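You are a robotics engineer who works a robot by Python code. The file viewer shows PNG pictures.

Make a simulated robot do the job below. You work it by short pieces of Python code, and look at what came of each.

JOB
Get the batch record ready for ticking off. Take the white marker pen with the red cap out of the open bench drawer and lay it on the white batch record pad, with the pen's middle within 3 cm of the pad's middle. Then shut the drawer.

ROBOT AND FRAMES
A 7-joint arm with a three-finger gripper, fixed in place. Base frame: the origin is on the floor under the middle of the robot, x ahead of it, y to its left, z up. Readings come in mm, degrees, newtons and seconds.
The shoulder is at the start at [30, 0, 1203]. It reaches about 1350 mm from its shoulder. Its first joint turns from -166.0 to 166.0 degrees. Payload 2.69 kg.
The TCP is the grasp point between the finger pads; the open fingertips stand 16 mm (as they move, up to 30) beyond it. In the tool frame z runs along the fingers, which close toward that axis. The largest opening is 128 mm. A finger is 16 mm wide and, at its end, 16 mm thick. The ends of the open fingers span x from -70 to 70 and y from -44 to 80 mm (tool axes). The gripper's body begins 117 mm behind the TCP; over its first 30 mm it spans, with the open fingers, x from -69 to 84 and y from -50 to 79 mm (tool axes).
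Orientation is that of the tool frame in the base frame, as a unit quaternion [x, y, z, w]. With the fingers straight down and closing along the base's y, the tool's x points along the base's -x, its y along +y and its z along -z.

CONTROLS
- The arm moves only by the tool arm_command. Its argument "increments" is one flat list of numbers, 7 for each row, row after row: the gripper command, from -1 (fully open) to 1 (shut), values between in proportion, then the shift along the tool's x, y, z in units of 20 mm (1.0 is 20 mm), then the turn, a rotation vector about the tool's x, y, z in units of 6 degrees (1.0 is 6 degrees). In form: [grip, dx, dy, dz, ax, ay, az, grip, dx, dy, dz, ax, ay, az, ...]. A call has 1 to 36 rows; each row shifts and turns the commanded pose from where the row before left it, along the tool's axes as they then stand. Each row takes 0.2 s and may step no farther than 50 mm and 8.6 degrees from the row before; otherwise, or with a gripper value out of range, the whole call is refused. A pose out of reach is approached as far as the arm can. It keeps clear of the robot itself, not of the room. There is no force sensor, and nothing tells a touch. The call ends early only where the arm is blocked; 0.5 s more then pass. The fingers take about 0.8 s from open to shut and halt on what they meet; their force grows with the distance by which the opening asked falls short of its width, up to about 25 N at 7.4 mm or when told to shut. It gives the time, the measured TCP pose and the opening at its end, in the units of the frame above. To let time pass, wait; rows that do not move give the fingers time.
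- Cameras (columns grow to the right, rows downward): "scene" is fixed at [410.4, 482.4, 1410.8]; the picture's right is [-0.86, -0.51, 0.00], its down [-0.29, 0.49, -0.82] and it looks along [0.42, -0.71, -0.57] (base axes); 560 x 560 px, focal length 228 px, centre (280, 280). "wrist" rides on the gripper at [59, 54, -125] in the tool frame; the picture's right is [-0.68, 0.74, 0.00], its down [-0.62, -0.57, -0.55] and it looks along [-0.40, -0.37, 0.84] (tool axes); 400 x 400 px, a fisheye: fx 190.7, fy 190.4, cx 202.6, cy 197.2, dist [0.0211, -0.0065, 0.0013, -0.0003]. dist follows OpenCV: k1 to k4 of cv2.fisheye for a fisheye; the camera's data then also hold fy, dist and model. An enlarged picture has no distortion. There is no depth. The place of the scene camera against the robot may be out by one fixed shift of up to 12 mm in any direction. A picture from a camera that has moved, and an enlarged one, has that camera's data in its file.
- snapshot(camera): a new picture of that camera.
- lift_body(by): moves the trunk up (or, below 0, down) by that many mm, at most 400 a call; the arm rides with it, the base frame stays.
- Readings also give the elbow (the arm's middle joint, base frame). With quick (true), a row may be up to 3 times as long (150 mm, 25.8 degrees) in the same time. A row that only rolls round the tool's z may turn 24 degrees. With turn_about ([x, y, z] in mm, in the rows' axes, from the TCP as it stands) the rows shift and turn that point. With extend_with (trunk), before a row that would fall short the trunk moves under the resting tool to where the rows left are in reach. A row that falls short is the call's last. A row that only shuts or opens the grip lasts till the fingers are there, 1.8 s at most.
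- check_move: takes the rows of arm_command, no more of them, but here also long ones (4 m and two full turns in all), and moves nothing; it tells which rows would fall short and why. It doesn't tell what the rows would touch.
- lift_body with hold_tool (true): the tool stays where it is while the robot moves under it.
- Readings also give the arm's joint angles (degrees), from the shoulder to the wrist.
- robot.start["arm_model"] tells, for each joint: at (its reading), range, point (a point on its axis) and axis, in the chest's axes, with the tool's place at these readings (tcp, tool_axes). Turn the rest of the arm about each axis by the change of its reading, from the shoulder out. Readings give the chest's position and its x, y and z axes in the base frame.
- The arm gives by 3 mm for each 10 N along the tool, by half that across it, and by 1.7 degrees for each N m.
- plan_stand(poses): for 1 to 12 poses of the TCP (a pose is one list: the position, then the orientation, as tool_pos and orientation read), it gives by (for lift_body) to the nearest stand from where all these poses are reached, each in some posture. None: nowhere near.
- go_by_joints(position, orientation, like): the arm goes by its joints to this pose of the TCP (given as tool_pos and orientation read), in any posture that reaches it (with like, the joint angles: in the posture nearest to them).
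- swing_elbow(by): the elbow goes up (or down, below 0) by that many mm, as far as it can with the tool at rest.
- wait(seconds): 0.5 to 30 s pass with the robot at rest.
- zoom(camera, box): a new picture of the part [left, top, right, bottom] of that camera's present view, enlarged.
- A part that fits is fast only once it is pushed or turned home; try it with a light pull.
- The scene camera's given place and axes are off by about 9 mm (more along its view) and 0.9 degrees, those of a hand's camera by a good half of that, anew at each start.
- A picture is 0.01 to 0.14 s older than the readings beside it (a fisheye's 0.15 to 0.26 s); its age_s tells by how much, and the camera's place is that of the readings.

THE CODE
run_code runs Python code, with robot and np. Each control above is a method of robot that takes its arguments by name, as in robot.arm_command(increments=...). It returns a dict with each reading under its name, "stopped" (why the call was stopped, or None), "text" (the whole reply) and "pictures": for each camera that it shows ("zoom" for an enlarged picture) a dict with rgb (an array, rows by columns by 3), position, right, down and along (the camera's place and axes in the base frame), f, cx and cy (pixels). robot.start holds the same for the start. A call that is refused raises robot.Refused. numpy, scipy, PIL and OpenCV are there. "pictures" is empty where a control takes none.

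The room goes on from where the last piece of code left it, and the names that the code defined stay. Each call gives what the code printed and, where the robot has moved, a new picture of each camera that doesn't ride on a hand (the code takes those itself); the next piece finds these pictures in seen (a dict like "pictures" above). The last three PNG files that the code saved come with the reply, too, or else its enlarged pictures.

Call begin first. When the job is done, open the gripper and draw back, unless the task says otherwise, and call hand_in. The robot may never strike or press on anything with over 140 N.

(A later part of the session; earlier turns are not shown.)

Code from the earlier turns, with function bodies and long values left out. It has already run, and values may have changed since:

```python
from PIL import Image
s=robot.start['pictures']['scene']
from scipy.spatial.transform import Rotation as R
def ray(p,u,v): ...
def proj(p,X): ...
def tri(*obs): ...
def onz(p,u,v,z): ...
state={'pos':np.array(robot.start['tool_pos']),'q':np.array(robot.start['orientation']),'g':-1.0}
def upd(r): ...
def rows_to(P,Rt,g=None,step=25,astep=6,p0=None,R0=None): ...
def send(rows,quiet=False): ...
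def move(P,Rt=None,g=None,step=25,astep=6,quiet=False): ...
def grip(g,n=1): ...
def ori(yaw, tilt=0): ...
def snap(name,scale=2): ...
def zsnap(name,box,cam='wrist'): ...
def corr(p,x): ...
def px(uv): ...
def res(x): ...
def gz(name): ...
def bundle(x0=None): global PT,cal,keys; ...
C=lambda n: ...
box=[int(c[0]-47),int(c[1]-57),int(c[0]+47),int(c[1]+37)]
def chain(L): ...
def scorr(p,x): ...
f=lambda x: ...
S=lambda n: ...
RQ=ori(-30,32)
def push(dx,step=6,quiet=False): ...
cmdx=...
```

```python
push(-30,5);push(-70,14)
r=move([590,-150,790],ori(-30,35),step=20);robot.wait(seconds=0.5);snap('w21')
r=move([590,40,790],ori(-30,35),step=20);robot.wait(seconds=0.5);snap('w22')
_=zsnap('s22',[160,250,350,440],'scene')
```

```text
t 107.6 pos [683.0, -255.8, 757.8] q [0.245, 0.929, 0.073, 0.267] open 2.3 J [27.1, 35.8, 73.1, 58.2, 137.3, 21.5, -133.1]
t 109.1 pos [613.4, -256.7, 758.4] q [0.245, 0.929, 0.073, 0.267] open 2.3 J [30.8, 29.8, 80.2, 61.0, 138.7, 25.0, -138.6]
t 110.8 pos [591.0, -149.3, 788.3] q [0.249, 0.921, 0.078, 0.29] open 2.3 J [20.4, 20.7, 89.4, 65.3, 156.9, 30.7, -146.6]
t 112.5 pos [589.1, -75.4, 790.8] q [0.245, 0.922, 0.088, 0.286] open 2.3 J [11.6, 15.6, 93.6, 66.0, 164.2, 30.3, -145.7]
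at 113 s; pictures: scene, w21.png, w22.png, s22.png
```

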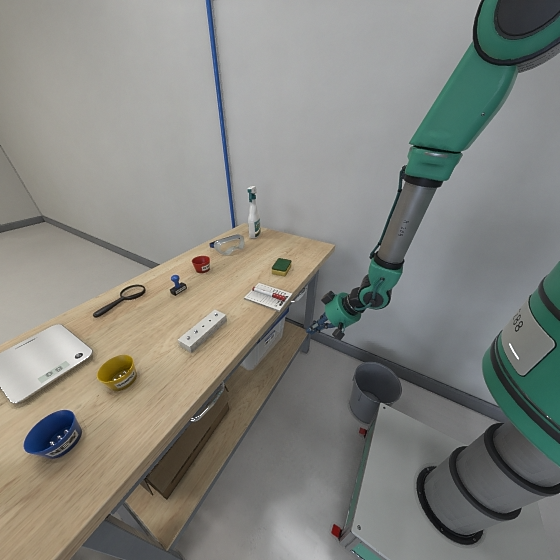

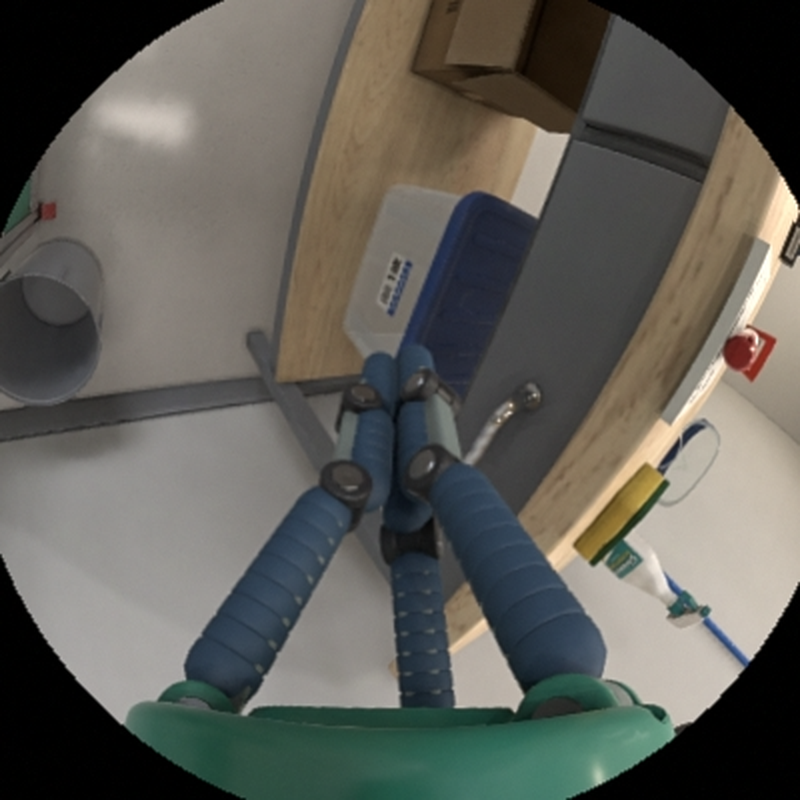

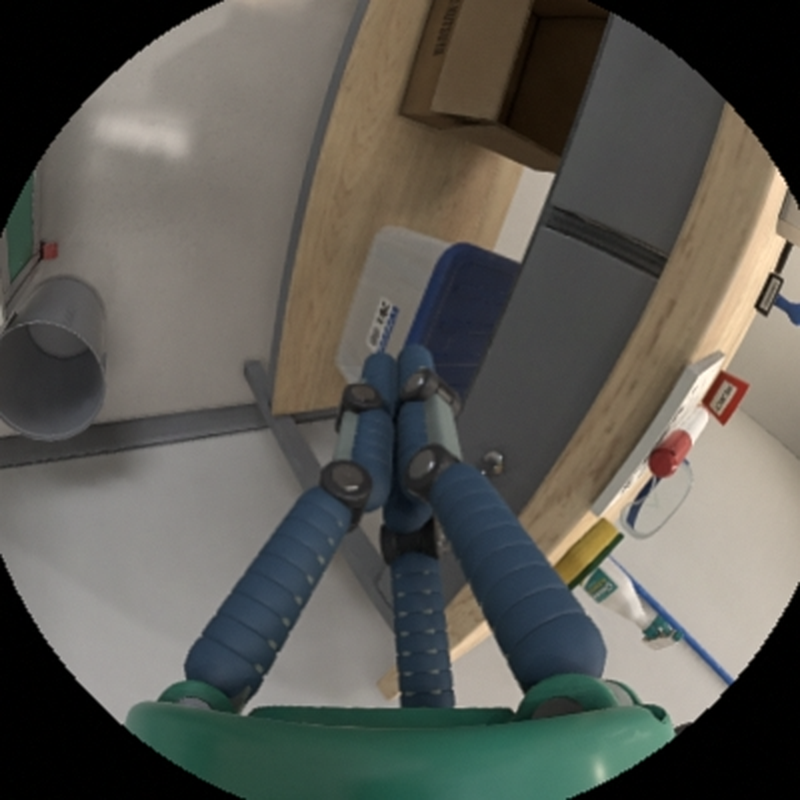

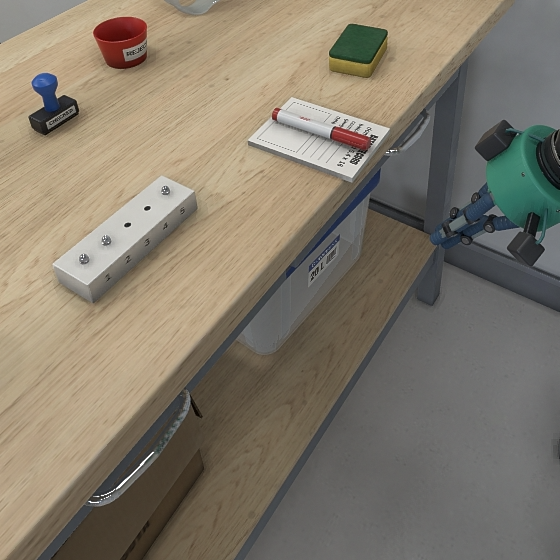

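```python
_=zsnap('w23z',[240,50,360,170])
r=move([580,-230,820],ori(-30,28),step=20)
if not r['stopped']: r=move([570,-258,1000],ori(-30,18),step=20)
grip(-1.0);upd(robot.wait(seconds=2));print(state['last']['text'])
_=zsnap('s24',box,'scene')
p=S('s24');a=onz(p,183,296,877);b=onz(p,368,354,877);print('pen mid',(a+b)/2,'pad mid',(onz(p,125,351,868)+onz(p,413,326,868))/2)
Image.fromarray(np.hstack([s['rgb'],robot.snapshot(camera='scene')['pictures']['scene']['rgb']])).save('cmp.png')
```

```text
t 115.1 pos [581.5, -229.6, 819.1] q [0.249, 0.937, 0.065, 0.235] open 2.3 J [28.8, 19.6, 81.6, 69.7, 139.1, 20.7, -137.0]
t 117.5 pos [569.0, -258.2, 1000.8] q [0.256, 0.954, 0.038, 0.151] open 2.3 J [29.6, 20.7, 40.2, 105.8, 106.6, 8.9, -105.2]
t 119.3 pos [570.7, -257.2, 1000.4] q [0.255, 0.955, 0.038, 0.15] open 127.9 J [29.5, 21.1, 39.9, 105.9, 106.3, 8.8, -104.8]
time_s: 121.3
tool_pos: [570.8, -257.2, 1000.4]
orientation: [0.255, 0.955, 0.038, 0.15]
opening: 127.6
joint angles: [29.5, 21.1, 39.9, 105.9, 106.3, 8.9, -104.8]
elbow: [346.2, -179.0, 1750.3]
trunk travel left (down, up): [-347.0, 3.0]
chest position: [-0.2, -0.0, 1400.6]
chest axes: [[1.0, -0.0001, -0.0001], [0.0001, 1.0, 0.0], [0.0001, 0.0, 1.0]]
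pen mid [776.2 -72.1 877. ] pad mid [776.  -68.9 868. ]
at 121 s; pictures: scene, w23z.png, s24.png, cmp.png
```

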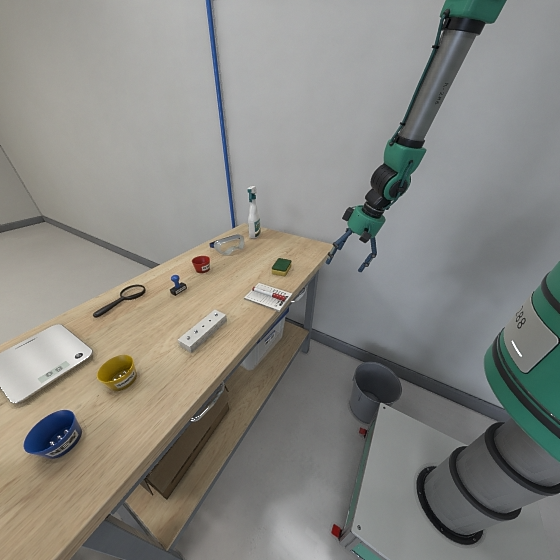

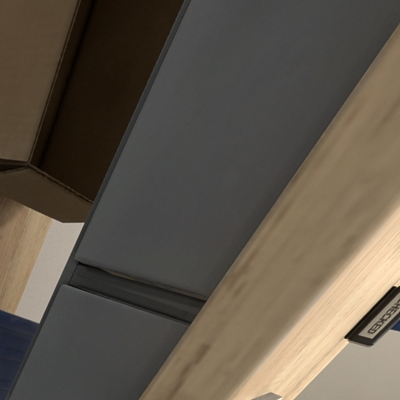

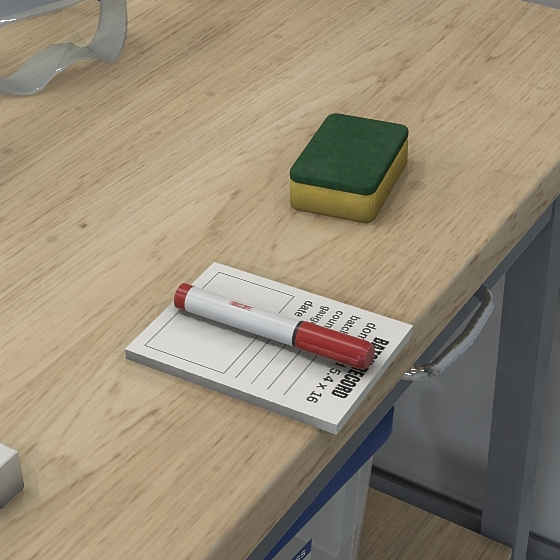

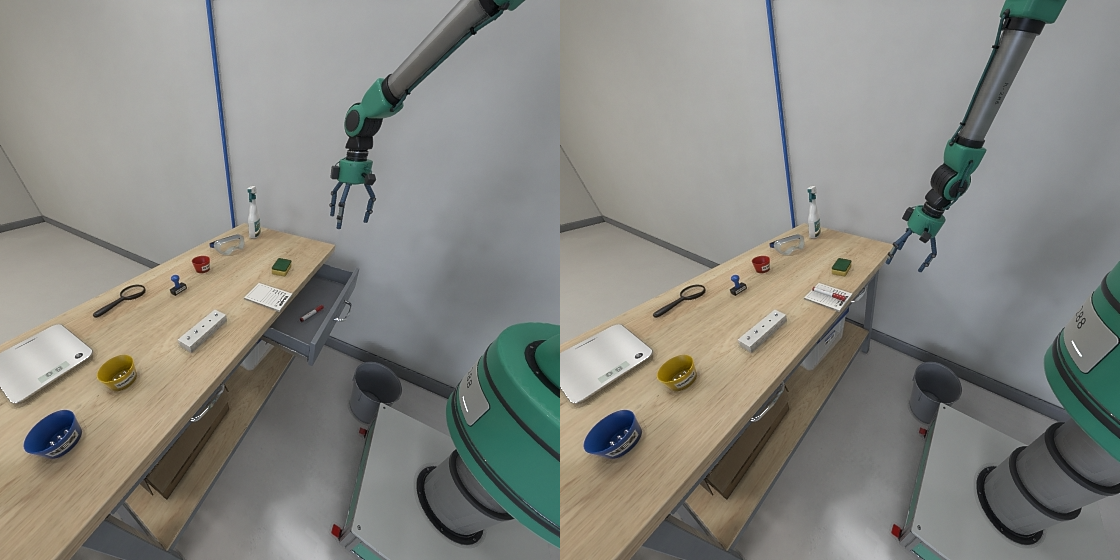

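Request:
hand_in()

```text
Handed in.
```

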